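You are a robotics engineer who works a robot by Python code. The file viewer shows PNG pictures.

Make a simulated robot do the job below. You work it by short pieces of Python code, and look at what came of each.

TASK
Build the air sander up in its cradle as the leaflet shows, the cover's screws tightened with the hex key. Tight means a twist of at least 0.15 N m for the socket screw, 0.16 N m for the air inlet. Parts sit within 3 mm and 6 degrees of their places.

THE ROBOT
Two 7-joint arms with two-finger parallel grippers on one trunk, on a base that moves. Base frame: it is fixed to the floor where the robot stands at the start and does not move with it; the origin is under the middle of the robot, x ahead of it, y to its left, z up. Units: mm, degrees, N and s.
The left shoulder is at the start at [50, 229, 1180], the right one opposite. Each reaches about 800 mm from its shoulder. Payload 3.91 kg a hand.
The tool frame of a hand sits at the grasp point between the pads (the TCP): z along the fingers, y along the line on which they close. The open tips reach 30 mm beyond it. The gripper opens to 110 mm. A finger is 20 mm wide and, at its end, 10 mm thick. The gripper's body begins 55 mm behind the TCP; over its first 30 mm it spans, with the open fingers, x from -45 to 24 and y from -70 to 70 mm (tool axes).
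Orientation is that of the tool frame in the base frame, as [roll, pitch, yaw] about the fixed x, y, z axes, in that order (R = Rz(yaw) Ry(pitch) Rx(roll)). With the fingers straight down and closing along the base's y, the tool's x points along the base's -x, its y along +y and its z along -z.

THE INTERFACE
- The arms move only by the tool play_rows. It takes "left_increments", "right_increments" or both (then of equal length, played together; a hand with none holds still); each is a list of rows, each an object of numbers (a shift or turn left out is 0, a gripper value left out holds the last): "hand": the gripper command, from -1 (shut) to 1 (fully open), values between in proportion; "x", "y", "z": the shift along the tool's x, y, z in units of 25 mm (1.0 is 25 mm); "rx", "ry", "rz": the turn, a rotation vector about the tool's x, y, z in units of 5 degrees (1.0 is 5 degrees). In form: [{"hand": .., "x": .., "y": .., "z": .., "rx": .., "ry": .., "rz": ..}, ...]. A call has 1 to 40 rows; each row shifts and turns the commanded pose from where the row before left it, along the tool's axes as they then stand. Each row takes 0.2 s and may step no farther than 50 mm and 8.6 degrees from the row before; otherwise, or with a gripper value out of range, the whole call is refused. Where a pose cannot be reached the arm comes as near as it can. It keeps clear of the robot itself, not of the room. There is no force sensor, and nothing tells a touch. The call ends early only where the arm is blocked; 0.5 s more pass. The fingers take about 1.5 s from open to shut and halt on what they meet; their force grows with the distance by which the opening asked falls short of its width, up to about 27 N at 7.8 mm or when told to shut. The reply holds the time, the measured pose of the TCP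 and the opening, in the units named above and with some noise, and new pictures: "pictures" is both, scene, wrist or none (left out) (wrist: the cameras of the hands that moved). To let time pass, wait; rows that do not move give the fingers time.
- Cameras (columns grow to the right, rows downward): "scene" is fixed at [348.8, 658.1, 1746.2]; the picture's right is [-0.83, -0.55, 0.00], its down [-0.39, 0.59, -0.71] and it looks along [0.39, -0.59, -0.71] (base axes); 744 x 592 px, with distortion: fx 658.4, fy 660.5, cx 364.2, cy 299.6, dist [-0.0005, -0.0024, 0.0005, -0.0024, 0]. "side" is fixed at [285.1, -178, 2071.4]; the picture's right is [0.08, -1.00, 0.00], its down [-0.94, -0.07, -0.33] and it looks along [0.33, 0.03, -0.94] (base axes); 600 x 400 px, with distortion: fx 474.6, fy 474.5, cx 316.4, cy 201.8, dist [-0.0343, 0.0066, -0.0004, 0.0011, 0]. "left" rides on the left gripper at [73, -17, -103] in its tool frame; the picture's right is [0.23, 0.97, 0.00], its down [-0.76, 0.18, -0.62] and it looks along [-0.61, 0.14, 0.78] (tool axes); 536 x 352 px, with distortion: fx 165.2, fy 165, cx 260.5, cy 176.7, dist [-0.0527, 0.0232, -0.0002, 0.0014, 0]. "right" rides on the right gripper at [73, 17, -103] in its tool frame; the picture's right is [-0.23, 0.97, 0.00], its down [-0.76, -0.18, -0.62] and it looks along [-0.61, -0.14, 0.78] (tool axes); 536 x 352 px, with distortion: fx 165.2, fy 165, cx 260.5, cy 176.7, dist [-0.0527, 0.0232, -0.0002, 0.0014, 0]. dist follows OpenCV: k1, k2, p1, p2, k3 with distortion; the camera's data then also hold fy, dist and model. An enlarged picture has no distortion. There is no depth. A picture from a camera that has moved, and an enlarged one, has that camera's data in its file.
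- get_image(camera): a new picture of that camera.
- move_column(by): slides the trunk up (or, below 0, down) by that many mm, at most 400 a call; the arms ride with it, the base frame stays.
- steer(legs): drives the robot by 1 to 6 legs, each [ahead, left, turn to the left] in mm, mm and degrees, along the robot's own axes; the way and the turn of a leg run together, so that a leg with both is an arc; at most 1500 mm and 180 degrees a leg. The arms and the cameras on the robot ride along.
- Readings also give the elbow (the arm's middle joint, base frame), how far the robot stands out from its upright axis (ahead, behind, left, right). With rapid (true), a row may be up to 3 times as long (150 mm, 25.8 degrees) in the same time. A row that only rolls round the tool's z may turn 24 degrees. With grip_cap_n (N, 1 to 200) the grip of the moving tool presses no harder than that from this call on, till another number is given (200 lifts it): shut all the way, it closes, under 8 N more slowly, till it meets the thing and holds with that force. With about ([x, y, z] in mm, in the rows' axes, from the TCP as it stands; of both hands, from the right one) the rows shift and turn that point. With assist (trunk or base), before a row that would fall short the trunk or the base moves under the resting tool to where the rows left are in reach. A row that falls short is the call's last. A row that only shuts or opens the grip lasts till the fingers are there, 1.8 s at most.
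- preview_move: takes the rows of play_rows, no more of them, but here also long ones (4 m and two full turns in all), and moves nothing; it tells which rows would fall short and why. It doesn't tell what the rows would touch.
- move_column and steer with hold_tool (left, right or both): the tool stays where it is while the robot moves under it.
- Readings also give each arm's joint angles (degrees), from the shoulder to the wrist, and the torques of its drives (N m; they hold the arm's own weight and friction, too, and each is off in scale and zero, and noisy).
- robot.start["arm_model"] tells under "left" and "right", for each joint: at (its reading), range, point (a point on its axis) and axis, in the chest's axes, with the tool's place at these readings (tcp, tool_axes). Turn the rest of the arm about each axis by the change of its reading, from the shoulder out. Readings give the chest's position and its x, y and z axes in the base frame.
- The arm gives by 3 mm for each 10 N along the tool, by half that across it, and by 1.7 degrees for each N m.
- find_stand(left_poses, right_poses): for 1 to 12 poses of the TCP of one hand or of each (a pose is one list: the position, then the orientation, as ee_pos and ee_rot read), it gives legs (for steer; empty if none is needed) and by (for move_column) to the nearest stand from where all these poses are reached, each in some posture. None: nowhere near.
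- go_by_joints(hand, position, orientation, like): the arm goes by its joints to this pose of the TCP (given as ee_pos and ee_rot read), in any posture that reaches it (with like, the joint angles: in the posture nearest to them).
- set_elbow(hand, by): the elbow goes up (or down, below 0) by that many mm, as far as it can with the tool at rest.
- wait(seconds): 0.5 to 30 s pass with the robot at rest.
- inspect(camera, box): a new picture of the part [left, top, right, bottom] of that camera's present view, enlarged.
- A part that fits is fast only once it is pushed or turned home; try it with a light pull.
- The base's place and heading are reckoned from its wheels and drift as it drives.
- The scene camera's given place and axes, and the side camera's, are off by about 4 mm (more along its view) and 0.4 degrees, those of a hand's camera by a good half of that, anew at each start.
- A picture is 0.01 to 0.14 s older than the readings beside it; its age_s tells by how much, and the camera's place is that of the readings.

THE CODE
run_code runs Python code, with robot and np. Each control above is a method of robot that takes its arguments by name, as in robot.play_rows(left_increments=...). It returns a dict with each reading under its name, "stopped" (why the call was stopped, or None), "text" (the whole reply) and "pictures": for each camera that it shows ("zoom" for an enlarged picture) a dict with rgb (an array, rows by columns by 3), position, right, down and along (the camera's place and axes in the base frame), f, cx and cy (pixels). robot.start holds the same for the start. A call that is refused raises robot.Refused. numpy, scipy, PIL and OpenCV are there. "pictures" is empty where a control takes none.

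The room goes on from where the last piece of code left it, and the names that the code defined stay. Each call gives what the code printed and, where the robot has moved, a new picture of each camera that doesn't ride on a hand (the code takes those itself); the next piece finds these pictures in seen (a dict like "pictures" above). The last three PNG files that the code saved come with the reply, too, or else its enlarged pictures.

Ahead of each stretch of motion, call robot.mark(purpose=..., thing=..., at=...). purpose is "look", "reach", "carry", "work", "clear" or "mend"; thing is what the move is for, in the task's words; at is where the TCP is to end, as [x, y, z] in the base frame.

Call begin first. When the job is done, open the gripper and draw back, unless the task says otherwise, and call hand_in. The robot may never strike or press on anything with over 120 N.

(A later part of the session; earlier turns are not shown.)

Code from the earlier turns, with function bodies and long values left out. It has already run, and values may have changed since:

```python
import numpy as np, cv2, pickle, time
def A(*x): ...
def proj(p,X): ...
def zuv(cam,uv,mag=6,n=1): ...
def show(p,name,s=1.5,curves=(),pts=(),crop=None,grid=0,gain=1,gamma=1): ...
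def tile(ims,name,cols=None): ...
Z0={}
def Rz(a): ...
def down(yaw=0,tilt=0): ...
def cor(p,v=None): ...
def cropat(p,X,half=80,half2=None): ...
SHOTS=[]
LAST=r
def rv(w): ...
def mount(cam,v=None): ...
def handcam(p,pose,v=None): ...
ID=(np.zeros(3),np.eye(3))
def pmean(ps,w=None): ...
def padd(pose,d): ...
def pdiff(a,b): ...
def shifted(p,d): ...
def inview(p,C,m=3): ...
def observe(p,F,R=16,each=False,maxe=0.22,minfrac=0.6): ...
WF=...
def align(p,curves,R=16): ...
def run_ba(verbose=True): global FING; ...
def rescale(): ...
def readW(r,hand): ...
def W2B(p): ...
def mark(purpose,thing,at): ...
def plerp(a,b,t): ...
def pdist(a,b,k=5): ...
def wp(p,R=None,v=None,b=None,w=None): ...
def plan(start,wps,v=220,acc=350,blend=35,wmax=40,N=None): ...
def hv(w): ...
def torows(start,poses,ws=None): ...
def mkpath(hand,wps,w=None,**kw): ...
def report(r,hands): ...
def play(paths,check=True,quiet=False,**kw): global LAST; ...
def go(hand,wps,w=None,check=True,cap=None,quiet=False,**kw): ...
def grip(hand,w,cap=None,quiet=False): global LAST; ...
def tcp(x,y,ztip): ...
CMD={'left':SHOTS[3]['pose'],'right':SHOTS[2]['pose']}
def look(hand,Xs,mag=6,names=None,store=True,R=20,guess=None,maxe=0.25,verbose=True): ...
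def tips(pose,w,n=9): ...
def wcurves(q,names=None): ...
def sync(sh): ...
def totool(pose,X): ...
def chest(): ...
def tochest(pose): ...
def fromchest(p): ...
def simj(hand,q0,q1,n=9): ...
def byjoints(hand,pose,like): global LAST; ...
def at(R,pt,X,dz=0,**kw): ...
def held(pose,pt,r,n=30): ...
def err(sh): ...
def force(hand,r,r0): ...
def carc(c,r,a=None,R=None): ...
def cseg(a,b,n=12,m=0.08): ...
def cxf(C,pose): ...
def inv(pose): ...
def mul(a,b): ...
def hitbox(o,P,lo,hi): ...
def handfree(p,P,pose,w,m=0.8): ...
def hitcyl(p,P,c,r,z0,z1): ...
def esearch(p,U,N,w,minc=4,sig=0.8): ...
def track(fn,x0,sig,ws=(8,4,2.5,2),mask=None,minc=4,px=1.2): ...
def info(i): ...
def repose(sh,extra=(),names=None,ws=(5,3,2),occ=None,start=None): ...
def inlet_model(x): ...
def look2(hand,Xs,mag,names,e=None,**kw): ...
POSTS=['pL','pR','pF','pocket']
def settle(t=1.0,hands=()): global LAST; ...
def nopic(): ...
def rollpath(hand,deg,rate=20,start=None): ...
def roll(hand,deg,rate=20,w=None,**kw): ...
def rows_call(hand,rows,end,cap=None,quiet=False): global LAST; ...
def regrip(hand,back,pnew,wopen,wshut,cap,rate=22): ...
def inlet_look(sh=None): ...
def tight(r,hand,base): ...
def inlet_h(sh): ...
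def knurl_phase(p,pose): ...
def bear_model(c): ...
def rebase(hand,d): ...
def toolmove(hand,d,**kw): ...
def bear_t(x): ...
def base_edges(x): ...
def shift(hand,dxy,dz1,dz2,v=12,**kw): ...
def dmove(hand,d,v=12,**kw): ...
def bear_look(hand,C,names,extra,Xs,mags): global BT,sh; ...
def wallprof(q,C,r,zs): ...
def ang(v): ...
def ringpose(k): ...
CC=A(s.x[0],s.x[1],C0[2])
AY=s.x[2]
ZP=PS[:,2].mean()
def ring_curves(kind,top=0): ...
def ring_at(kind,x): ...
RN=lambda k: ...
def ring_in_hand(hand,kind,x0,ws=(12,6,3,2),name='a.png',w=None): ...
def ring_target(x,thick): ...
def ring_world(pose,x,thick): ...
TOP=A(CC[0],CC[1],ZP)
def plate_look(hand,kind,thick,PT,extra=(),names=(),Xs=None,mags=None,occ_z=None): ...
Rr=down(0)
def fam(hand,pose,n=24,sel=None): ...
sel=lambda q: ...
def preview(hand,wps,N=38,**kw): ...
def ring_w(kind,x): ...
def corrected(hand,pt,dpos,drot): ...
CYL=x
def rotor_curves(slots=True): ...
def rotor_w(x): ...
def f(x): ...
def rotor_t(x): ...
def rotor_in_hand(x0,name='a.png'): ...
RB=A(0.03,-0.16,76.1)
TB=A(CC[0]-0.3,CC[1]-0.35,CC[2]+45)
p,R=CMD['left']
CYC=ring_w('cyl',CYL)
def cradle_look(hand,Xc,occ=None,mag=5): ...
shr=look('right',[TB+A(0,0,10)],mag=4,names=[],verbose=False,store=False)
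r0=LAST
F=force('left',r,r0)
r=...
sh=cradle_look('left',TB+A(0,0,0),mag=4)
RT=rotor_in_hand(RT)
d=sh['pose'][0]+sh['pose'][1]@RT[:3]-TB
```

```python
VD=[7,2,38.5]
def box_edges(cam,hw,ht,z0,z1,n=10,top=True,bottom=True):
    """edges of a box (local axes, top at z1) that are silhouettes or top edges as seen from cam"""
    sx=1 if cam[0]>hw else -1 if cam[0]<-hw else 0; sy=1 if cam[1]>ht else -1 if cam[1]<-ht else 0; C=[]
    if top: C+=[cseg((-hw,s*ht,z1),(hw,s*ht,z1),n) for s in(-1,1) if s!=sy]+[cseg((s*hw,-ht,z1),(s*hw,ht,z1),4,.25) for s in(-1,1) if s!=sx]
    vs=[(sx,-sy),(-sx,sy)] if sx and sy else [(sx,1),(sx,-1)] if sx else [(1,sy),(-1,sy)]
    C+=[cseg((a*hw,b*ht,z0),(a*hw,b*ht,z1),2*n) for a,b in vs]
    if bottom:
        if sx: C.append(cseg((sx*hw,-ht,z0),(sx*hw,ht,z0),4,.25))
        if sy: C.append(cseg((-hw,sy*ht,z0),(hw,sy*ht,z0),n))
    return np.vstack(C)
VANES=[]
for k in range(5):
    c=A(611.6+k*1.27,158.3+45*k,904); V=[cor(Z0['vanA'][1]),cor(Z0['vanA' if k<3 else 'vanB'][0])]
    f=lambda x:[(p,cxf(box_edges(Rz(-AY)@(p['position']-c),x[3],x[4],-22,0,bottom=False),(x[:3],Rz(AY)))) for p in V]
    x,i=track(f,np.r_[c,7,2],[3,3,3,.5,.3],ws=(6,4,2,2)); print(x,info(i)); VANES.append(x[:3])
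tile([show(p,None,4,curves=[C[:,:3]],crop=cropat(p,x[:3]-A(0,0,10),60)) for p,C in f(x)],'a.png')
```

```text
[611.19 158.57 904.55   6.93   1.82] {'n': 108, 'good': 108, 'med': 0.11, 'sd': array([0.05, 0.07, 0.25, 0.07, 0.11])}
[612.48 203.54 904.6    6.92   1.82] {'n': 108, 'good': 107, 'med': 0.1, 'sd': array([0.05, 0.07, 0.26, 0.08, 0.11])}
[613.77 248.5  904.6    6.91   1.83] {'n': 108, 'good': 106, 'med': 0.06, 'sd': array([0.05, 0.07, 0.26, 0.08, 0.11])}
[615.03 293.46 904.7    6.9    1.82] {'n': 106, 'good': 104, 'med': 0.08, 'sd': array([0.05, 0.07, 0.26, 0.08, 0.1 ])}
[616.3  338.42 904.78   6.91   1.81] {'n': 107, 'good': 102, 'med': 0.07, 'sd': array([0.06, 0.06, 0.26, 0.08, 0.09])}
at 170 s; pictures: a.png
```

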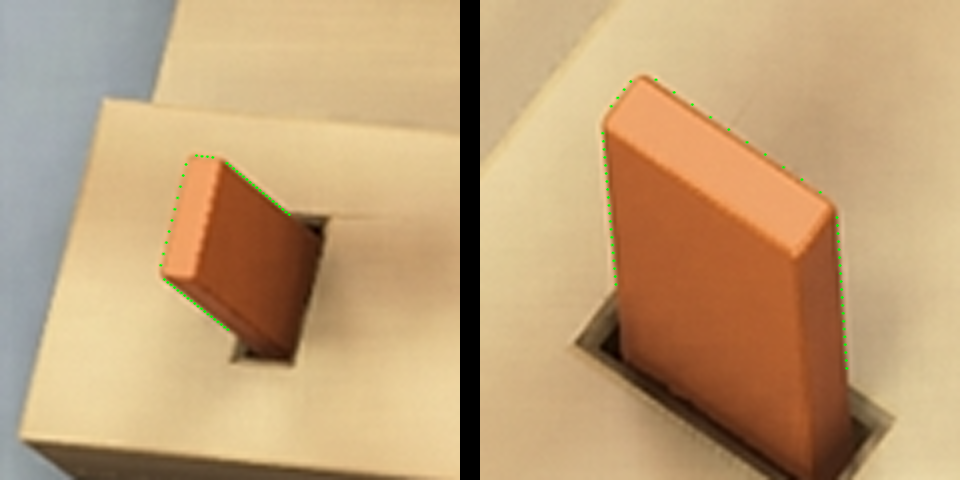

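```python
VT=A(-2.5,0,21); RC=A(CC[0]-0.5,CC[1]+0.3,CC[2]+44.2); SA=-91.5
def slot_pose(k,dz):
    al=SA+72*k; R=down(al-180); X=RC+Rz(al)@A(17.2,0,0)
    return R,X
def vane_trip(k,slot,pick):
    Rs,X=slot_pose(slot,0); Rp_=down(pick); V=VANES[k]; VBt=VT+A(0,0,38.5)
    return [at(Rp_,VT,V,120),at(Rp_,VT,V,0,b=0),at(Rp_,VT,V,60),at(down(pick+(SA+72*slot-180-pick+180)%360-180) ,VBt,X,60),at(Rs,VBt,X,-29)]
mark('clear','rotor',tcp(CC[0],CC[1],1010))
grip('left',22,quiet=True)
p,R=CMD['left']
print(preview('left',[wp(p+A(0,0,70),R)]+vane_trip(0,0,AY)))
Rv=down(AY)
mark('reach','vane',tcp(VANES[0][0],VANES[0][1],VANES[0][2]-9))
go('left',[wp(p+A(0,0,72),R,v=100,b=25),at(Rv,VT,VANES[0],85,b=45,w=14),at(Rv,VT,VANES[0],35,v=70,b=3),at(Rv,VT,VANES[0],19,v=25)],v=170,acc=200,quiet=True); settle(0.5,['left'])
def vane_t(x,z0,top=True,bottom=True):
    P=(np.array(x[:3]),rv([0,x[4],0])@Rz(x[3])@np.diag([1.,-1,-1])); cam=P[1].T@(mount('left')[0]-P[0])
    return cxf(box_edges(cam,6.92,1.85,z0,0,top=top,bottom=bottom),P)
def tool_pic(hand,X,mag=6):
    base=robot.get_image(camera=hand)['pictures'][hand]; base['cam']=hand
    return handcam(zuv(hand,proj(handcam(base,ID),X)[0],mag),ID)
def vane_find(k):
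    pw=readW(LAST,'left'); c=totool(pmean([pw,CMD['left']]),VANES[k]); p=tool_pic('left',c+A(0,0,8))
    x,i=track(lambda x:[(p,vane_t(x,-23,bottom=False))],np.r_[c,0,0],[2,2,.5,.3,.3],ws=(12,6,3,2),mask=lambda p,C:handfree(p,C,ID,LAST['left_width'])); print('vane',x,info(i))
    show(p,'a.png',1.5,curves=[vane_t(x,-23,bottom=False)[:,:3]]); return x
x=vane_find(0)
```

```text
every row is in reach
 left t=175.7 cmd [608.69 158.64 944.55] read-cmd [ 1.06  0.12  0.75  0.1  -0.   -0.39] w=13.9 q=[91, 62, -118, 132, 71, -69, 71] tq=[8.06, 0.06, 3.84, 1.95, 0.07, -0.01, 0.06]
vane [-0.43 -0.02 40.46 -0.03 -0.01] {'n': 53, 'good': 52, 'med': 0.16, 'sd': array([0.29, 0.08, 0.48, 0.22, 0.29])}
at 176 s; pictures: scene, side, a.png
```

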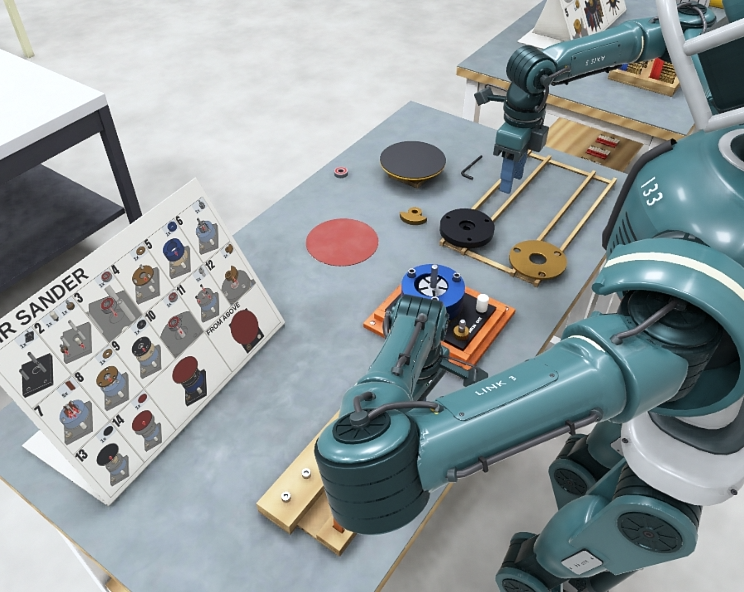

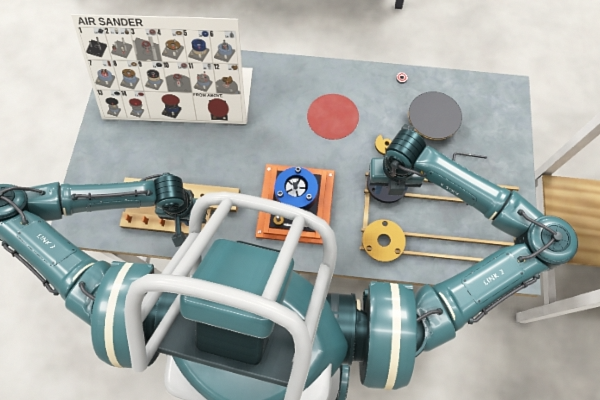

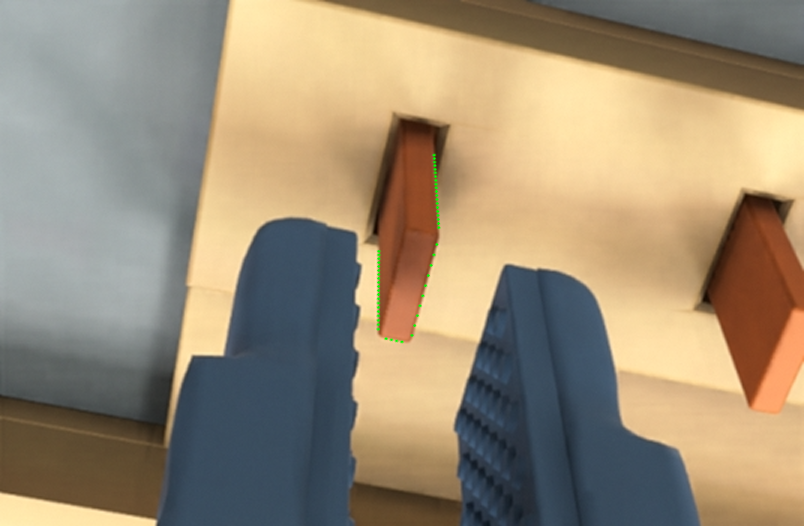

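```python
def vane_pick(x):
    p,R=CMD['left']; g=p+R@(x[:3]-VT)
    go('left',[wp(g+A(0,0,11),R,b=2),wp(g,R)],v=30,quiet=True); r=grip('left',0); return r
def vane_carry(slot,yaw0,yaw1):
    Rs,X=slot_pose(slot,0); VBt=VT+A(0,0,VD[2]); p,R=CMD['left']
    mark('carry','vane',tcp(X[0],X[1],X[2]+1))
    a=wp(A(p[0],p[1],p[2]+25),R,v=60,b=5); b=wp(A(p[0],p[1],1050),R,b=70); c=at(down(yaw1),VBt,X,62,b=20)
    go('left',[a,b,c,at(Rs,VBt,X,16,v=60,b=3),at(Rs,VBt,X,4,v=20)],v=170,acc=200,quiet=True); return settle(0.6,['left'])
vane_pick(x)
r0=vane_carry(0,AY,88.5)
ROTW=np.r_[RC,SA,0,0]; VH=np.r_[VT[0],-0.16,VT[2],0,0]
def vane_look(slot,name='a.png',below=0):
    global ROTW,VH,sh
    Rs,X=slot_pose(slot,0)
    shaft=lambda q,C:hitcyl(q,C,RC,6.8,RC[2],RC[2]+47)
    sh=look('left',[X+A(0,0,8),CC+A(0,0,45),CC+A(0,0,45)+Rz(SA+72*slot)@A(30,25,0),CC+A(0,0,45)+Rz(SA+72*slot)@A(30,-25,0)],mag=[6,2.5,4,4],names=POSTS[:3],verbose=False,store=False)
    o=lambda q,C:(np.any([hitcyl(q,C,WF[k],7,930,ZP-.3) for k in POSTS[:3]],0)&(C[:,2]<ZP-1))|shaft(q,C)
    repose(sh,names=POSTS[:3],extra=[CYC],occ=o)
    pt=handcam(sh['ps'][0],ID); w=LAST['left_width']
    VH,i=track(lambda x:[(pt,vane_t(x,-VD[2]+below,bottom=below==0))],VH,[1.5,.3,.3,.3,1],ws=(8,4,2),mask=lambda p,C:handfree(p,C,ID,w,0.3)); print('vane',VH,info(i))
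    def vmask(p,C):
        P=sh['pose']; o=P[1].T@(p['position']-P[0]); Q=(C[:,:3]-P[0])@P[1]
        return ~hitbox(o,Q,VH[:3]-A(7.8,2.6,0),VH[:3]+A(7.8,2.6,VD[2]+.5))&handfree(p,C,P,w)&~shaft(p,C)
    ROTW,i=track(lambda x:[(p,rotor_w(x)) for p in sh['q'][:1]+sh['q'][2:]],np.r_[ROTW[:2],RC[2],ROTW[3],0,0],[1,1,.2,2,.3,.3],ws=(6,3,2),mask=vmask); print('rotor',ROTW-np.r_[CC+A(0,0,45),0,0,0],info(i))
    P=sh['pose']; vb=P[0]+P[1]@(VH[:3]+rv([0,VH[4],0])@A(0,0,VD[2])); al=ROTW[3]+72*slot
    d=Rz(-al)@(vb-ROTW[:3])-A(17.2,0,0); dy=(ang(P[1][:,0])+VH[3]*-1-al+180)%360-180
    print('vane foot - slot (radial, across, up)',d,'yaw',round(dy,2))
    if name: show(sh['q'][0],name,1.6,curves=[rotor_w(ROTW)[vmask(sh['q'][0],rotor_w(ROTW))][:,:3],cxf(vane_t(VH,-VD[2]),P)[:,:3]],gamma=.8)
    return Rz(al)@d,dy
d,dy=vane_look(0)
shr=look('right',[slot_pose(0,0)[1]+A(0,0,12)],mag=6,names=[],verbose=False,store=False); q=shr['q'][0]
P=mul(sh['pose'],(VH[:3],rv([0,VH[4],0])@np.diag([1.,-1,-1])))
show(q,'b.png',1.5,curves=[cxf(box_edges(P[1].T@(q['position']-P[0]),6.92,1.85,-VD[2],0),P)[:,:3],rotor_w(ROTW)[:,:3]]);
```

```text
left t=177.5 cmd [606.62 158.68 925.09] read-cmd [ 0.44 -1.34 -1.09  0.1  -0.   -0.39] w=3.0 q=[87, 61, -120, 130, 67, -67, 72] tq=[7.48, 0.44, 3.52, 2.33, 0.0, 0.07, 0.04]
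 left t=183.7 cmd [ 718.21 -113.89  998.98] read-cmd [ 0.62 -0.91 -1.58  0.21  0.29 -0.31] w=3.1 q=[95, 6, -108, 90, 96, -73, 170] tq=[13.4, 0.7, 5.2, -0.3, 0.06, 0.02, 0.08]
 repose [ 0.11 -0.26  0.35 -0.04 -0.03 -0.02] {'n': 1078, 'good': 1035, 'med': 0.26, 'sd': array([0.08, 0.07, 0.07, 0.08, 0.06, 0.04])} 
  seen-cmd [ 0.72  0.08 -1.8   0.19  0.25  0.08]
vane [-3.67 -0.03 20.96  0.01 -0.06] {'n': 29, 'good': 25, 'med': 0.2, 'sd': array([0.44, 0.08, 0.3 , 0.29, 0.71])}
rotor [ -0.39   0.28  -0.84 -91.41   0.02   0.03] {'n': 192, 'good': 192, 'med': 0.16, 'sd': array([0.04, 0.09, 0.18, 0.19, 0.28, 0.25])}
vane foot - slot (radial, across, up) [-1.52  0.35  2.3 ] yaw -0.02
at 184 s; pictures: scene, side, a.png, b.png
```

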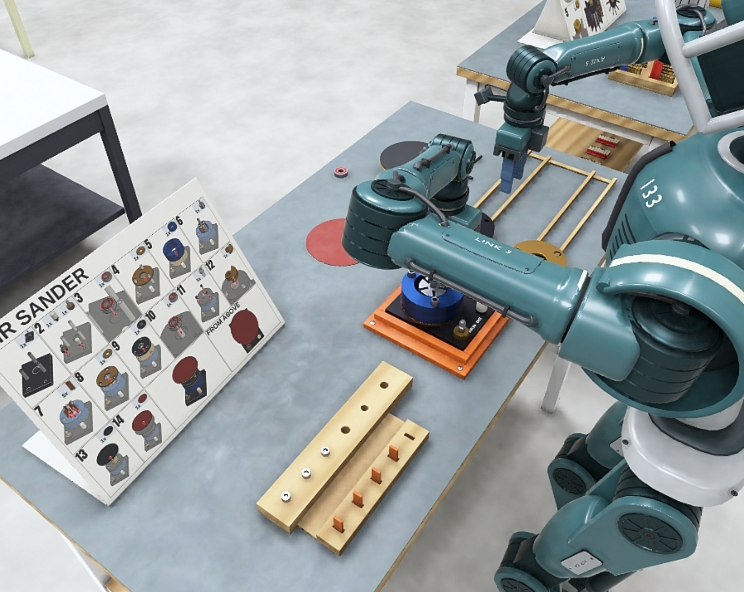

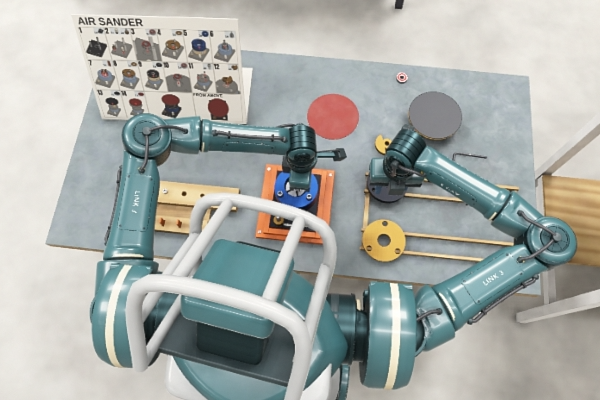

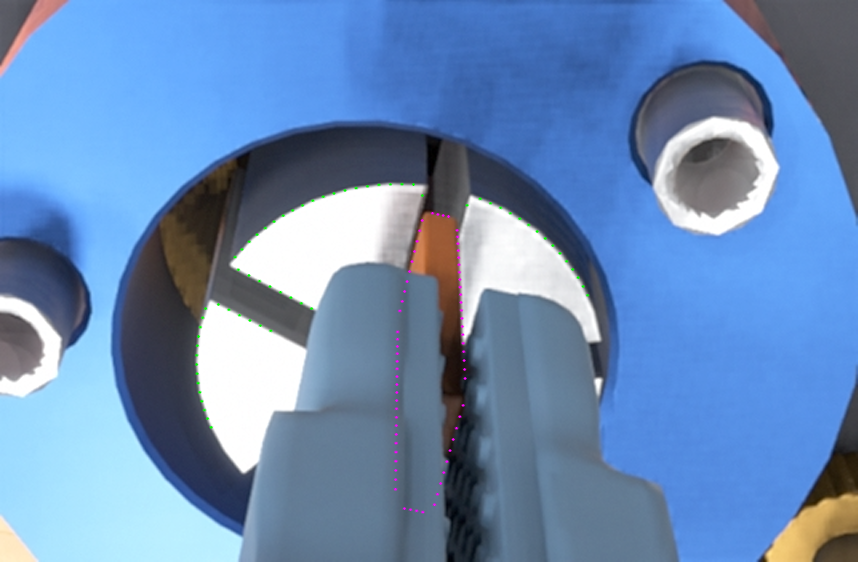

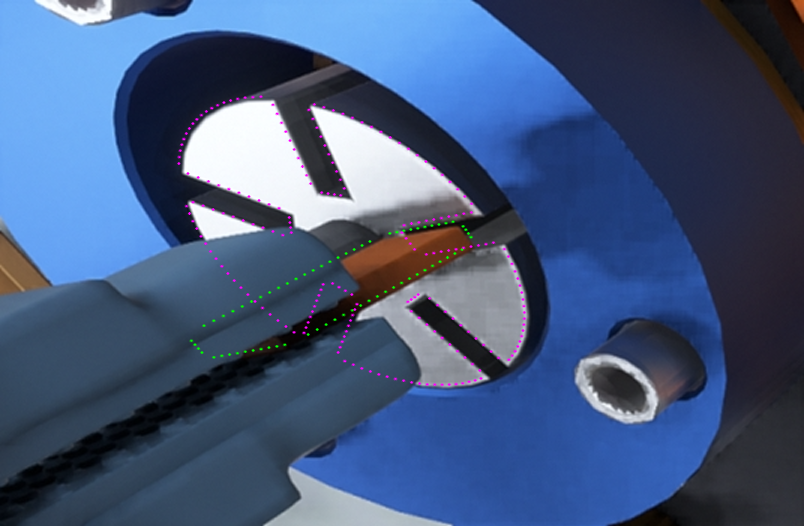

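```python
shr=look('right',[slot_pose(0,0)[1]+A(0,0,12),CC+A(0,0,45)],mag=[6,3.5],names=POSTS[:3],verbose=False,store=False)
RCV=rotor_w(ROTW)
repose(shr,names=POSTS[:3],extra=[CYC,RCV],occ=lambda q,C:~handfree(q,C,sh['pose'],3)|hitcyl(q,C,RC,6.8,RC[2],RC[2]+47)|(np.any([hitcyl(q,C,WF[k],7,930,ZP-.3) for k in POSTS[:3]],0)&(C[:,2]<ZP-1)))
def vane_views(x,V):
    P=mul(sh['pose'],(x[:3],rv([0,x[4],0])@Rz(x[3])@np.diag([1.,-1,-1])))
    return [(q,cxf(box_edges(P[1].T@(q['position']-P[0]),6.92,1.85,-x[5],0),P)) for q in V]
V=[sh['q'][0],shr['q'][0]]
x,i=track(lambda x:vane_views(x,V),np.r_[-3.2,0,21,0,0,37.5],[1.5,.3,.3,.3,.7,2],ws=(6,3,2),mask=lambda p,C:handfree(p,C,sh['pose'],3,.3)); print(x,info(i))
tile([show(q,None,4,curves=[C[:,:3],RCV[:,:3]],crop=cropat(q,slot_pose(0,0)[1]+A(0,0,12),95,75),gamma=.7) for q,C in vane_views(x,V)],'a.png')
```

```text
repose [ 0.65 -0.47  0.11  0.04  0.07  0.09] {'n': 868, 'good': 853, 'med': 0.27, 'sd': array([0.3 , 0.12, 0.29, 0.06, 0.06, 0.06])} 
  seen-cmd [ 0.82  0.05 -0.44  0.14  0.12  0.22]
[-3.21 -0.18 20.95  0.06  0.18 37.07] {'n': 71, 'good': 68, 'med': 0.2, 'sd': array([0.36, 0.07, 0.25, 0.26, 0.52, 0.37])}
at 184 s; pictures: a.png
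```

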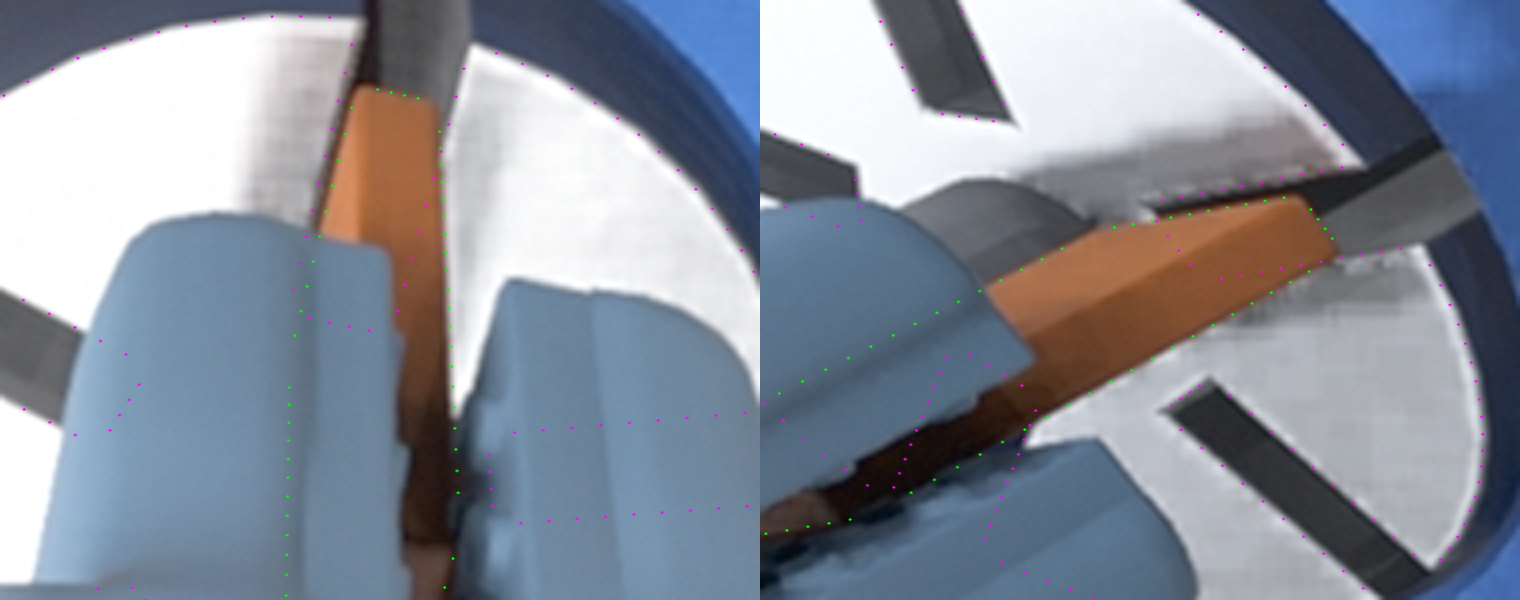

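```python
VD[2]=37.1; VH=x[:5].copy()
def vane_insert(slot,d,dy,tries=3):
    global sh
    al=SA+72*slot
    for t in range(tries):
        loc=Rz(-al)@d-A(0.3,0,0)
        if abs(loc[1])<0.25 and abs(loc[0])<0.55 and abs(dy)<1.0 and d[2]<4.5: break
        c=Rz(al)@loc; p,R=corrected('left',VT+A(0,0,37),(c[0],c[1],max(0.3,d[2]-1.8)),(0,0,dy if abs(dy)>.5 else 0))
        go('left',[wp(p,R)],v=6,quiet=True); d,dy=vane_look(slot,name=None)
    else: return d,dy,False
    r0=LAST; c=Rz(al)@loc*0.7
    r=shift('left',(-c[0],-c[1]),min(1,d[2]/2),d[2]+3.5,v=8,quiet=True); F=force('left',r,r0)
    d,dy=vane_look(slot,below=4.5); print('F',F)
    return d,dy,d[2]<-2.3
d,dy,ok=vane_insert(0,Rz(SA)@A(-1.05,0.5,3.7),0); print(ok)
```

```text
repose [ 0.1  -0.27  0.34 -0.05 -0.02 -0.02] {'n': 1066, 'good': 1025, 'med': 0.25, 'sd': array([0.07, 0.07, 0.07, 0.08, 0.06, 0.04])} 
  seen-cmd [ 1.01 -0.5  -1.84  0.24  0.28  0.05]
vane [-3.27 -0.21 20.95  0.07  0.29] {'n': 31, 'good': 28, 'med': 0.18, 'sd': array([0.41, 0.07, 0.29, 0.29, 0.68])}
rotor [ -0.38   0.27  -0.83 -91.31   0.02   0.05] {'n': 168, 'good': 168, 'med': 0.13, 'sd': array([0.04, 0.1 , 0.19, 0.24, 0.27, 0.24])}
vane foot - slot (radial, across, up) [0.97 0.25 1.76] yaw -0.21
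 repose [ 0.13 -0.34  0.49 -0.05  0.01 -0.03] {'n': 1048, 'good': 1009, 'med': 0.27, 'sd': array([0.07, 0.07, 0.07, 0.08, 0.06, 0.04])} 
  seen-cmd [ 0.42 -0.34 -1.25  0.17  0.22  0.03]
vane [-3.19 -0.2  20.95  0.11  0.14] {'n': 29, 'good': 28, 'med': 0.31, 'sd': array([0.42, 0.08, 0.29, 0.29, 0.69])}
rotor [ -0.39   0.26  -0.79 -91.5    0.02  -0.01] {'n': 192, 'good': 192, 'med': 0.18, 'sd': array([0.04, 0.1 , 0.18, 0.18, 0.27, 0.24])}
vane foot - slot (radial, across, up) [ 0.2  -0.47  2.  ] yaw -0.08
 repose [ 0.11 -0.32  0.45 -0.05  0.01 -0.02] {'n': 1050, 'good': 1009, 'med': 0.25, 'sd': array([0.07, 0.07, 0.07, 0.08, 0.06, 0.04])} 
  seen-cmd [ 0.04 -0.18 -0.94  0.18  0.22  0.05]
vane [-3.24 -0.22 20.95  0.15  0.2 ] {'n': 34, 'good': 32, 'med': 0.32, 'sd': array([0.39, 0.07, 0.29, 0.29, 0.63])}
rotor [ -0.39   0.26  -0.8  -91.47   0.02   0.  ] {'n': 192, 'good': 192, 'med': 0.15, 'sd': array([0.04, 0.1 , 0.18, 0.18, 0.27, 0.24])}
vane foot - slot (radial, across, up) [ 0.13 -0.36  2.03] yaw -0.13
False
at 186 s; pictures: scene, side, 691_zoom.png, 692_zoom.png, 693_zoom.png
```

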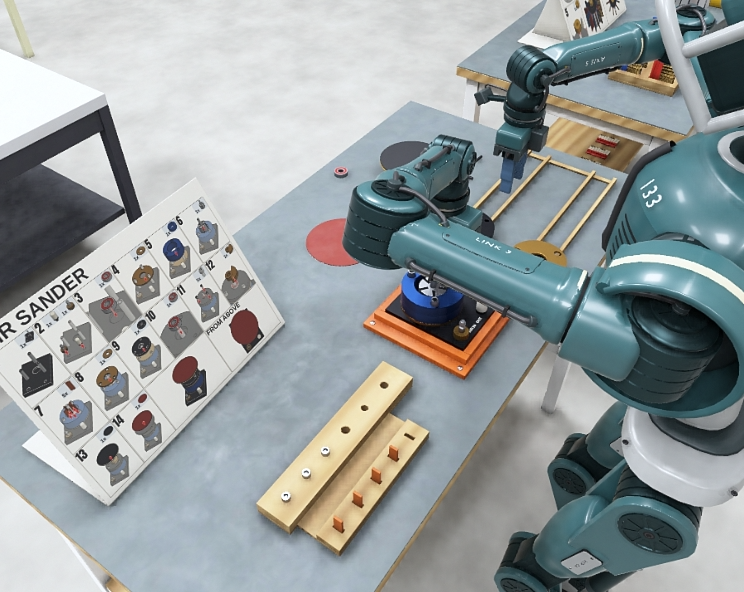

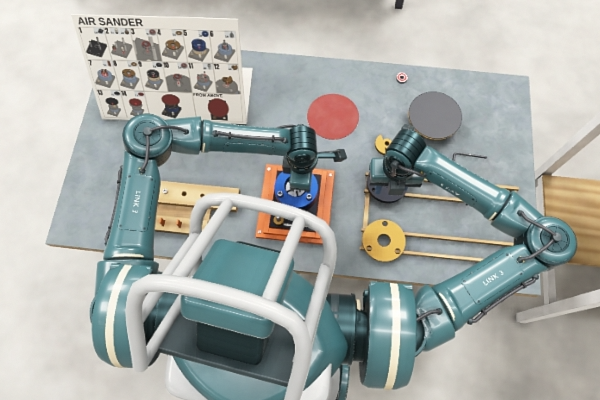

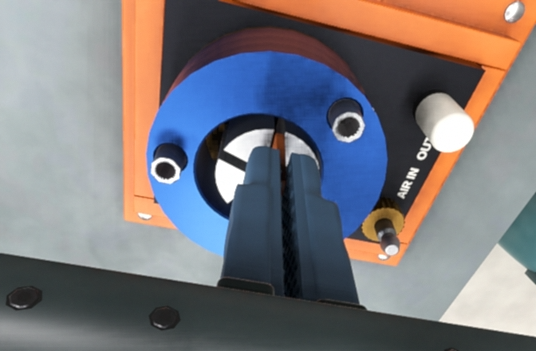

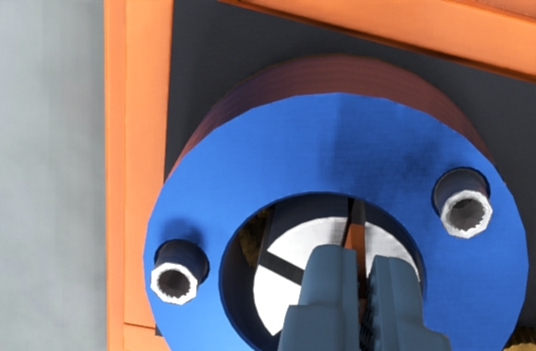

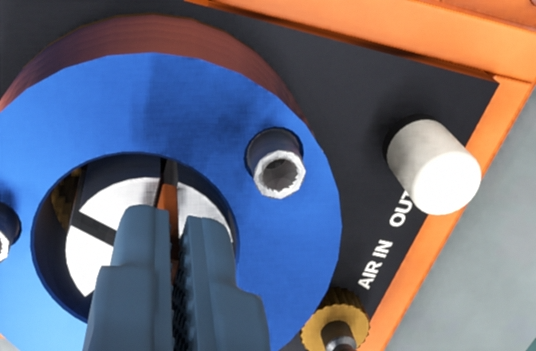

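```python
def vane_insert(slot,d,dy,tries=3):
    al=SA+72*slot
    for t in range(tries+1):
        loc=Rz(-al)@d-A(0.35,0,0)
        if abs(loc[1])<0.48 and abs(loc[0])<0.65 and abs(dy)<1.2 and d[2]<5: break
        if t==tries: return d,dy,False
        c=Rz(al)@loc*0.85; p,R=corrected('left',VT+A(0,0,37),(c[0],c[1],max(0.3,d[2]-1.8)),(0,0,dy if abs(dy)>.6 else 0))
        go('left',[wp(p,R)],v=6,quiet=True); d,dy=vane_look(slot,name=None)
    r0=LAST; c=Rz(al)@loc*0.6
    r=shift('left',(-c[0],-c[1]),min(1,d[2]/2),d[2]+4,v=8,quiet=True); F=force('left',r,r0)
    d,dy=vane_look(slot,below=4.5); print('F',F)
    return d,dy,d[2]<-2.3
def vane_finish(slot,d):
    r0=LAST; al=SA+72*slot; c=Rz(al)@((Rz(-al)@d-A(0.35,0,0))*0.6)
    r=dmove('left',(-c[0],-c[1],-(VD[2]-(30-VH[2])-1.2+d[2])),v=30,quiet=True); print('F',force('left',r,r0))
    mark('clear','vane',CMD['left'][0]+A(0,0,60)); grip('left',9,quiet=True)
    q=handcam(zuv('left',proj(handcam(SHOTS[-1]['base'],ID),A(0,0,30))[0]),ID); show(q,'a.png',1.3,gamma=.8)
d,dy,ok=vane_insert(0,d,dy); print(ok)
if ok: vane_finish(0,d)
```

```text
repose [ 0.15 -0.37  0.51 -0.01  0.02 -0.02] {'n': 1017, 'good': 974, 'med': 0.25, 'sd': array([0.07, 0.06, 0.07, 0.08, 0.06, 0.04])} 
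  seen-cmd [ 0.58  0.52 -0.8   0.11  0.26  0.08]
vane [-3.12 -0.27 20.96  0.14  0.31] {'n': 21, 'good': 20, 'med': 0.24, 'sd': array([0.5 , 0.12, 0.3 , 0.3 , 0.85])}
rotor [ -0.39   0.26  -0.82 -91.33  -0.     0.03] {'n': 156, 'good': 156, 'med': 0.13, 'sd': array([0.04, 0.1 , 0.19, 0.24, 0.27, 0.24])}
vane foot - slot (radial, across, up) [-0.18  0.34 -3.86] yaw -0.23
F [-0.01 -0.23  0.49]
True
F [0.32 0.54 0.17]
at 189 s; pictures: scene, side, a.png
```

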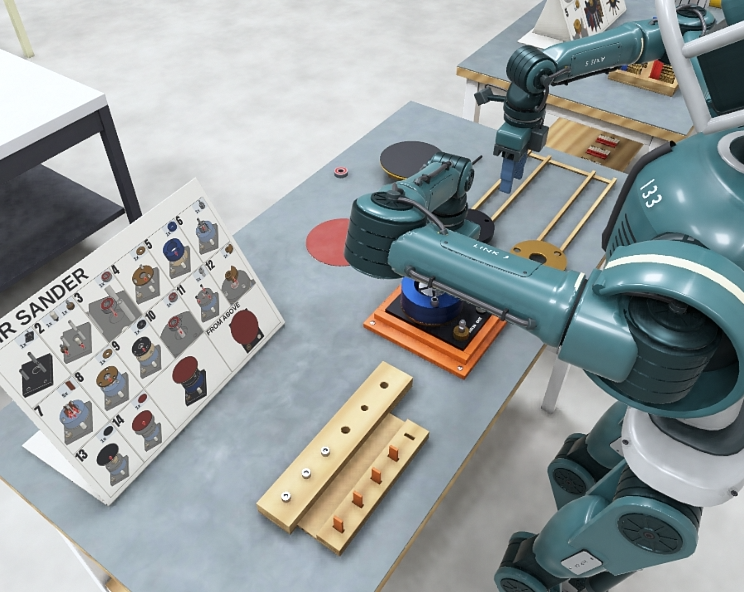

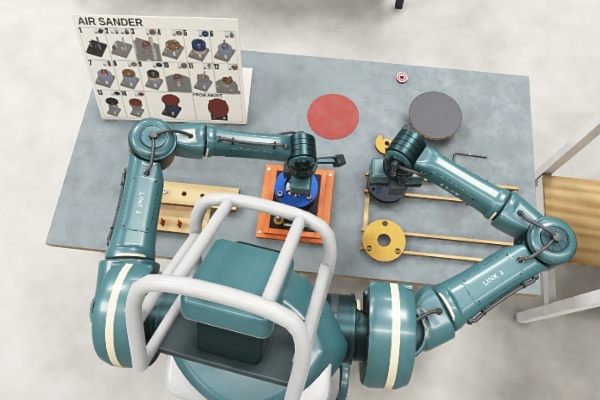

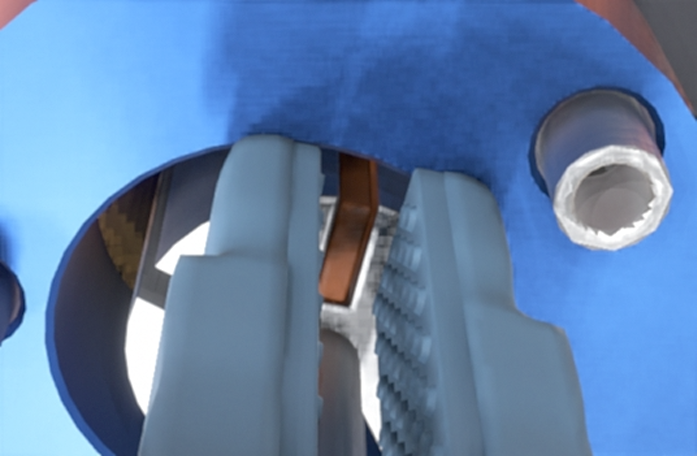

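```python
def vane_finish(slot,d):
    r0=LAST; al=SA+72*slot; c=Rz(al)@((Rz(-al)@d-A(0.35,0,0))*0.6)
    r=dmove('left',(-c[0],-c[1],-(VD[2]-(30-VH[2])-2.2+d[2])),v=30,quiet=True); print('F',force('left',r,r0))
    mark('clear','vane',CMD['left'][0]+A(0,0,60)); grip('left',9,quiet=True)
    q=handcam(zuv('left',proj(handcam(SHOTS[-1]['base'],ID),A(0,0,30))[0]),ID); show(q,'a.png',1.0,gamma=.8)
def vane_reach(k,pick,mid=None):
    Rv=down(pick); p,R=CMD['left']; V=VANES[k]
    mark('reach','vane',tcp(V[0],V[1],V[2]-9))
    go('left',[wp(A(p[0],p[1],1038),R,v=110,b=25),at(Rv,VT,V,85,b=45,w=14),at(Rv,VT,V,35,v=70,b=3),at(Rv,VT,V,19,v=25)],v=170,acc=200,quiet=True); settle(0.5,['left'])
    return vane_find(k)
def vane_all(k,slot,pick,yaw):
    global VH,ROTW
    Rs,X=slot_pose(slot,0); Rv=down(pick); p,R=CMD['left']; VBt=VT+A(0,0,37)
    t=preview('left',[wp(A(p[0],p[1],1038),R),at(Rv,VT,VANES[k],85),at(Rv,VT,VANES[k],0,b=0),at(Rv,VT,VANES[k],120),at(Rs,VBt,X,62),at(Rs,VBt,X,-27)])
    if 'every' not in t: print(t); return
    x=vane_reach(k,pick)
    if abs(x[1])>3 or abs(x[0]-VT[0])>4: print('odd'); return
    r=vane_pick(x)
    if not 2<r['left_width']<4.5: print('odd width'); return
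    vane_carry(slot,pick,yaw); VH=np.r_[VT[0]-0.4,-0.2,VT[2],0,0]
    d,dy=vane_look(slot,name='b.png'); d,dy,ok=vane_insert(slot,d,dy); print('entered',ok)
    if ok: vane_finish(slot,d)
    return d,dy
_rp=repose
def repose(sh,quiet=True,**kw):
    import io,contextlib
    if not quiet: return _rp(sh,**kw)
    with contextlib.redirect_stdout(io.StringIO()): return _rp(sh,**kw)
res=vane_all(1,4,AY,16.5)
```

```text
left t=194.5 cmd [609.98 203.61 944.6 ] read-cmd [ 2.15 -0.54  0.6  -0.2   0.11 -0.09] w=14.0 q=[92, 71, -121, 129, 71, -67, 60] tq=[7.11, -0.29, 3.79, 2.01, 0.07, 0.0, 0.07]
vane [-0.27 -0.02 40.36 -0.05  0.03] {'n': 53, 'good': 51, 'med': 0.11, 'sd': array([0.29, 0.08, 0.48, 0.23, 0.29])}
 left t=196.2 cmd [607.74 203.65 925.24] read-cmd [ 1.98 -0.09  0.06 -0.2   0.11 -0.09] w=3.1 q=[89, 70, -122, 128, 68, -64, 61] tq=[6.84, -0.19, 3.56, 1.84, 0.05, -0.13, 0.05]
 left t=201.8 cmd [699.84 -99.79 997.58] read-cmd [ 0.43 -2.3   0.22  0.2   0.37 -0.41] w=3.0 q=[93, 9, -107, 95, 92, -74, 101] tq=[13.18, -0.13, 5.21, 0.14, 0.06, 0.02, 0.08]
vane [-2.48 -0.28 21.    0.    0.59] {'n': 30, 'good': 26, 'med': 0.23, 'sd': array([0.42, 0.07, 0.3 , 0.29, 0.69])}
rotor [ -0.73   0.33  -0.73 -91.37  -0.01  -0.02] {'n': 207, 'good': 207, 'med': 0.16, 'sd': array([0.08, 0.05, 0.16, 0.17, 0.25, 0.27])}
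vane foot - slot (radial, across, up) [-0.31  2.44  3.08] yaw -0.26
vane [-2.43 -0.34 20.99  0.02  0.55] {'n': 31, 'good': 27, 'med': 0.13, 'sd': array([0.42, 0.08, 0.3 , 0.29, 0.68])}
rotor [ -0.74   0.33  -0.7  -91.5   -0.1   -0.08] {'n': 198, 'good': 198, 'med': 0.17, 'sd': array([0.09, 0.05, 0.18, 0.16, 0.26, 0.26])}
vane foot - slot (radial, across, up) [-0.04 -0.33  1.74] yaw -0.15
vane [-2.9  -0.19 20.95  0.02  0.57] {'n': 21, 'good': 19, 'med': 0.07, 'sd': array([0.5 , 0.12, 0.3 , 0.3 , 0.82])}
rotor [ -0.71   0.33  -0.75 -91.45  -0.04  -0.08] {'n': 183, 'good': 183, 'med': 0.15, 'sd': array([0.09, 0.05, 0.18, 0.17, 0.26, 0.25])}
vane foot - slot (radial, across, up) [-0.19 -0.37 -3.1 ] yaw -0.16
F [-0.47 -0.11  0.82]
entered True
F [ 0.56  0.98 -0.5 ]
at 206 s; pictures: scene, side, b.png, a.png
```

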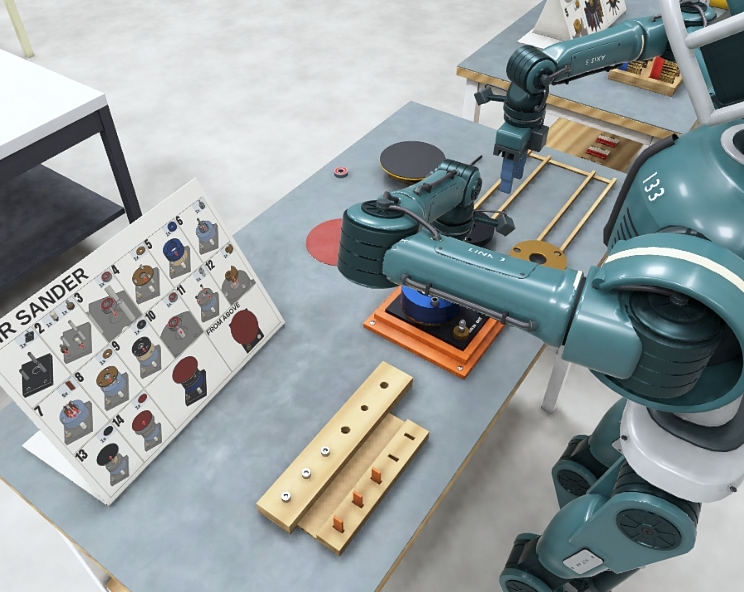

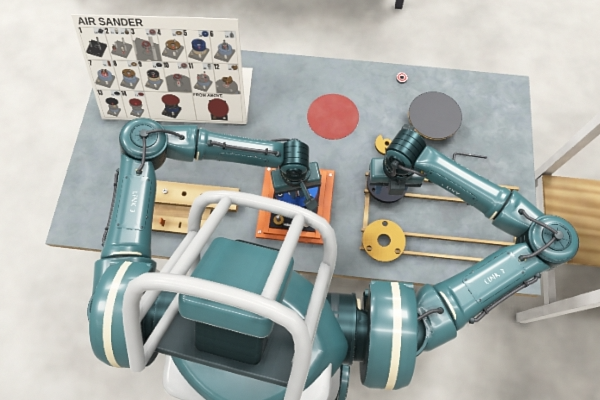

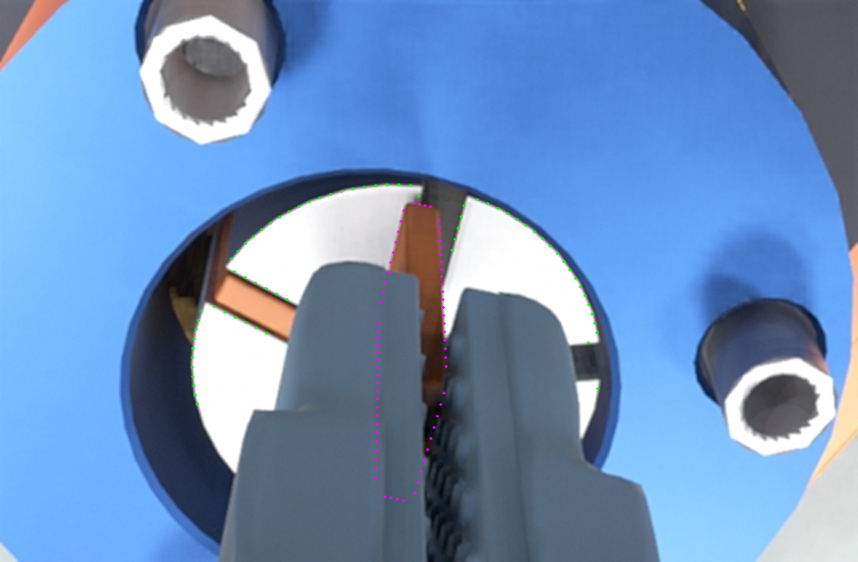

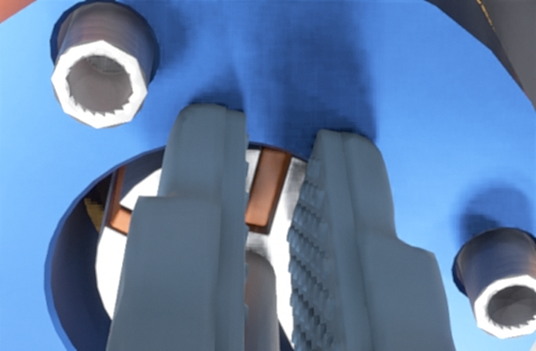

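```python
import inspect as _i
res=vane_all(2,3,AY,-55.5); print(res); print(LAST['left_joints'] if 'left_joints' in LAST else [k for k in LAST])
```

```text
left t=211.1 cmd [611.27 248.57 944.6 ] read-cmd [ 1.63 -0.49 -0.3  -0.09  0.3  -0.09] w=13.9 q=[91, 78, -120, 126, 72, -67, 50] tq=[6.35, -0.11, 3.87, 1.86, 0.08, -0.03, 0.05]
vane [-0.48  0.47 39.94 -0.09  0.01] {'n': 53, 'good': 52, 'med': 0.11, 'sd': array([0.29, 0.08, 0.48, 0.23, 0.29])}
 left t=212.7 cmd [609.27 249.1  925.66] read-cmd [ 3.13 -1.42  1.44 -0.19  0.21 -0.19] w=2.8 q=[88, 77, -121, 125, 70, -64, 51] tq=[5.97, -0.53, 3.86, 1.8, 0.06, -0.02, 0.07]
 left t=218.5 cmd [707.57 -77.96 997.58] read-cmd [ 0.39 -1.89 -1.28  0.27  0.31 -0.21] w=3.3 q=[94, 13, -107, 97, 92, -73, 27] tq=[13.09, -0.11, 5.21, -0.05, 0.06, -0.02, 0.07]
vane [-1.6  -0.39 21.04 -0.02  0.32] {'n': 31, 'good': 27, 'med': 0.12, 'sd': array([0.4 , 0.07, 0.3 , 0.29, 0.65])}
rotor [ -0.66   0.65  -0.85 -91.52   0.03   0.02] {'n': 218, 'good': 216, 'med': 0.14, 'sd': array([0.06, 0.07, 0.17, 0.16, 0.25, 0.27])}
vane foot - slot (radial, across, up) [-0.51  0.14  3.  ] yaw 0.25
vane [-1.56 -0.4  21.05 -0.02  0.26] {'n': 29, 'good': 25, 'med': 0.13, 'sd': array([0.4 , 0.07, 0.3 , 0.29, 0.66])}
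rotor [ -0.67   0.68  -0.77 -91.68  -0.02   0.08] {'n': 183, 'good': 183, 'med': 0.16, 'sd': array([0.06, 0.07, 0.18, 0.22, 0.25, 0.27])}
vane foot - slot (radial, across, up) [0.33 0.19 2.03] yaw 0.42
vane [-2.2  -0.19 21.   -0.01  0.28] {'n': 18, 'good': 17, 'med': 0.16, 'sd': array([0.51, 0.13, 0.3 , 0.3 , 0.88])}
rotor [ -0.63   0.7   -0.82 -91.62   0.01   0.02] {'n': 163, 'good': 162, 'med': 0.2, 'sd': array([0.07, 0.09, 0.19, 0.21, 0.24, 0.27])}
vane foot - slot (radial, across, up) [ 0.33 -0.25 -6.05] yaw 0.33
F [-0.15 -0.24 -0.1 ]
entered True
F [-0.35  1.26  0.19]
(array([ 0.02,  0.42, -6.05]), np.float64(0.3299718269703362))
['stopped', 'text', 'time', 'left_ee_pos', 'left_ee_rot', 'left_width', 'left_joint angles', 'left_joint torques', 'left_elbow', 'right_ee_pos', 'right_ee_rot', 'right_width', 'right_joint angles', 'right_joint torques', 'right_elbow', "left joints allow a turn about the tool's z of", 'trunk travel left (down, up)', 'robot x, y, heading', 'stands out', 'chest position', 'chest axes', 'pictures']
at 222 s; pictures: scene, side, b.png, a.png
```

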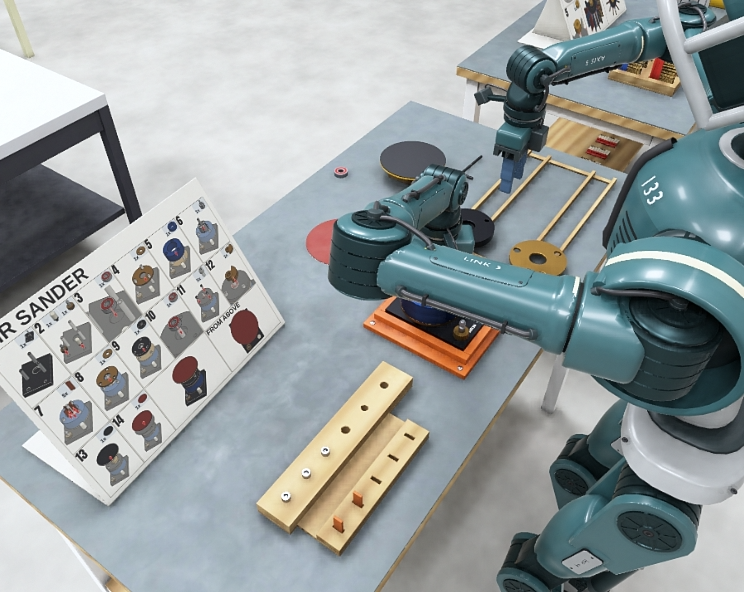

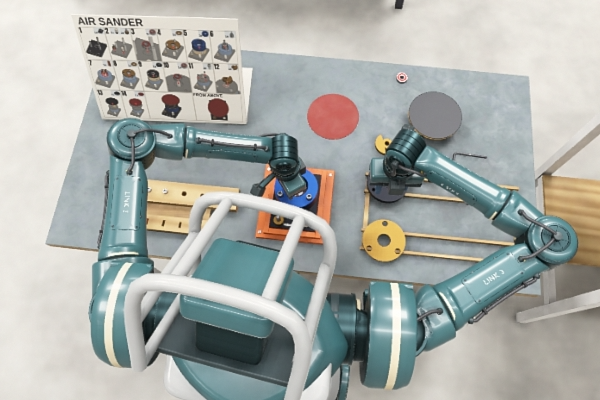

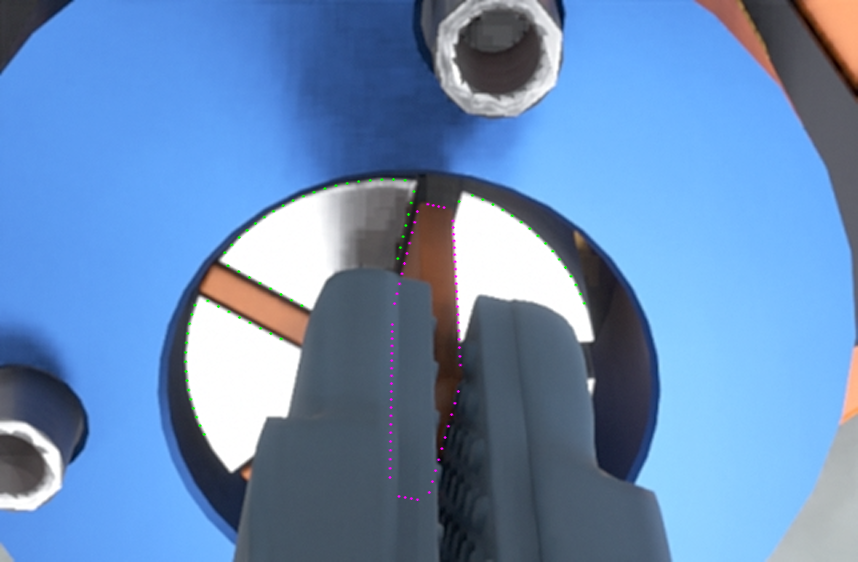

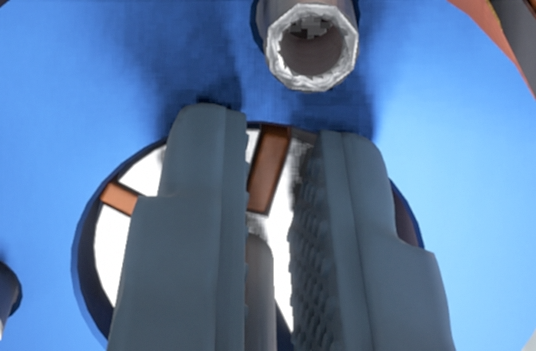

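```python
res=vane_all(3,2,AY,-127.5); print(res)
```

```text
left t=227.4 cmd [612.53 293.53 944.7 ] read-cmd [ 0.25 -0.75 -1.2   0.    0.1  -0.19] w=13.8 q=[92, 85, -119, 123, 75, -68, 39] tq=[5.39, -0.14, 4.13, 1.71, 0.06, -0.04, 0.08]
vane [-0.38  0.11 39.46 -0.    0.02] {'n': 51, 'good': 51, 'med': 0.15, 'sd': array([0.29, 0.08, 0.48, 0.22, 0.29])}
 left t=229.0 cmd [610.41 293.7  926.25] read-cmd [ 0.87 -1.33 -0.25  0.01  0.2  -0.19] w=3.0 q=[90, 84, -120, 122, 73, -65, 40] tq=[5.11, -0.63, 4.03, 1.63, 0.08, -0.02, 0.08]
 left t=235.9 cmd [730.72 -78.57 997.58] read-cmd [ 1.23 -0.96 -0.28  0.18  0.24 -0.11] w=2.9 q=[91, 13, -104, 92, 90, -77, -49] tq=[13.58, -0.12, 5.36, 0.15, 0.07, -0.05, 0.07]
vane [-2.71 -0.29 21.   -0.02  0.32] {'n': 33, 'good': 30, 'med': 0.08, 'sd': array([0.37, 0.07, 0.3 , 0.29, 0.61])}
rotor [  0.14   1.01  -0.89 -92.51  -0.1   -0.05] {'n': 231, 'good': 230, 'med': 0.15, 'sd': array([0.06, 0.08, 0.17, 0.16, 0.28, 0.23])}
vane foot - slot (radial, across, up) [-1.32 -0.43  3.69] yaw 1.38
vane [-2.8  -0.29 21.   -0.03  0.5 ] {'n': 30, 'good': 27, 'med': 0.07, 'sd': array([0.39, 0.07, 0.3 , 0.29, 0.64])}
rotor [  0.17   1.05  -0.86 -92.4   -0.07  -0.05] {'n': 204, 'good': 202, 'med': 0.18, 'sd': array([0.06, 0.08, 0.18, 0.17, 0.28, 0.23])}
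vane foot - slot (radial, across, up) [-0.11 -0.83  2.34] yaw -0.27
vane [-2.89 -0.27 20.99 -0.03  0.63] {'n': 29, 'good': 27, 'med': 0.1, 'sd': array([0.41, 0.07, 0.3 , 0.3 , 0.68])}
rotor [  0.17   1.03  -0.87 -92.37  -0.09  -0.06] {'n': 189, 'good': 188, 'med': 0.17, 'sd': array([0.06, 0.08, 0.18, 0.18, 0.28, 0.24])}
vane foot - slot (radial, across, up) [ 0.13 -0.01  1.24] yaw -0.28
vane [-3.24 -0.16 20.97 -0.03  0.72] {'n': 18, 'good': 18, 'med': 0.13, 'sd': array([0.53, 0.14, 0.3 , 0.3 , 0.82])}
rotor [  0.18   1.05  -0.82 -92.43  -0.08  -0.01] {'n': 156, 'good': 154, 'med': 0.18, 'sd': array([0.07, 0.09, 0.19, 0.24, 0.28, 0.24])}
vane foot - slot (radial, across, up) [-0.11  0.35 -4.14] yaw -0.2
F [ 0.06  0.14 -0.05]
entered True
F [-0.32  0.18 -0.59]
(array([-0.35,  0.13, -4.14]), np.float64(-0.20079312556327977))
at 240 s; pictures: scene, side, b.png, a.png
```

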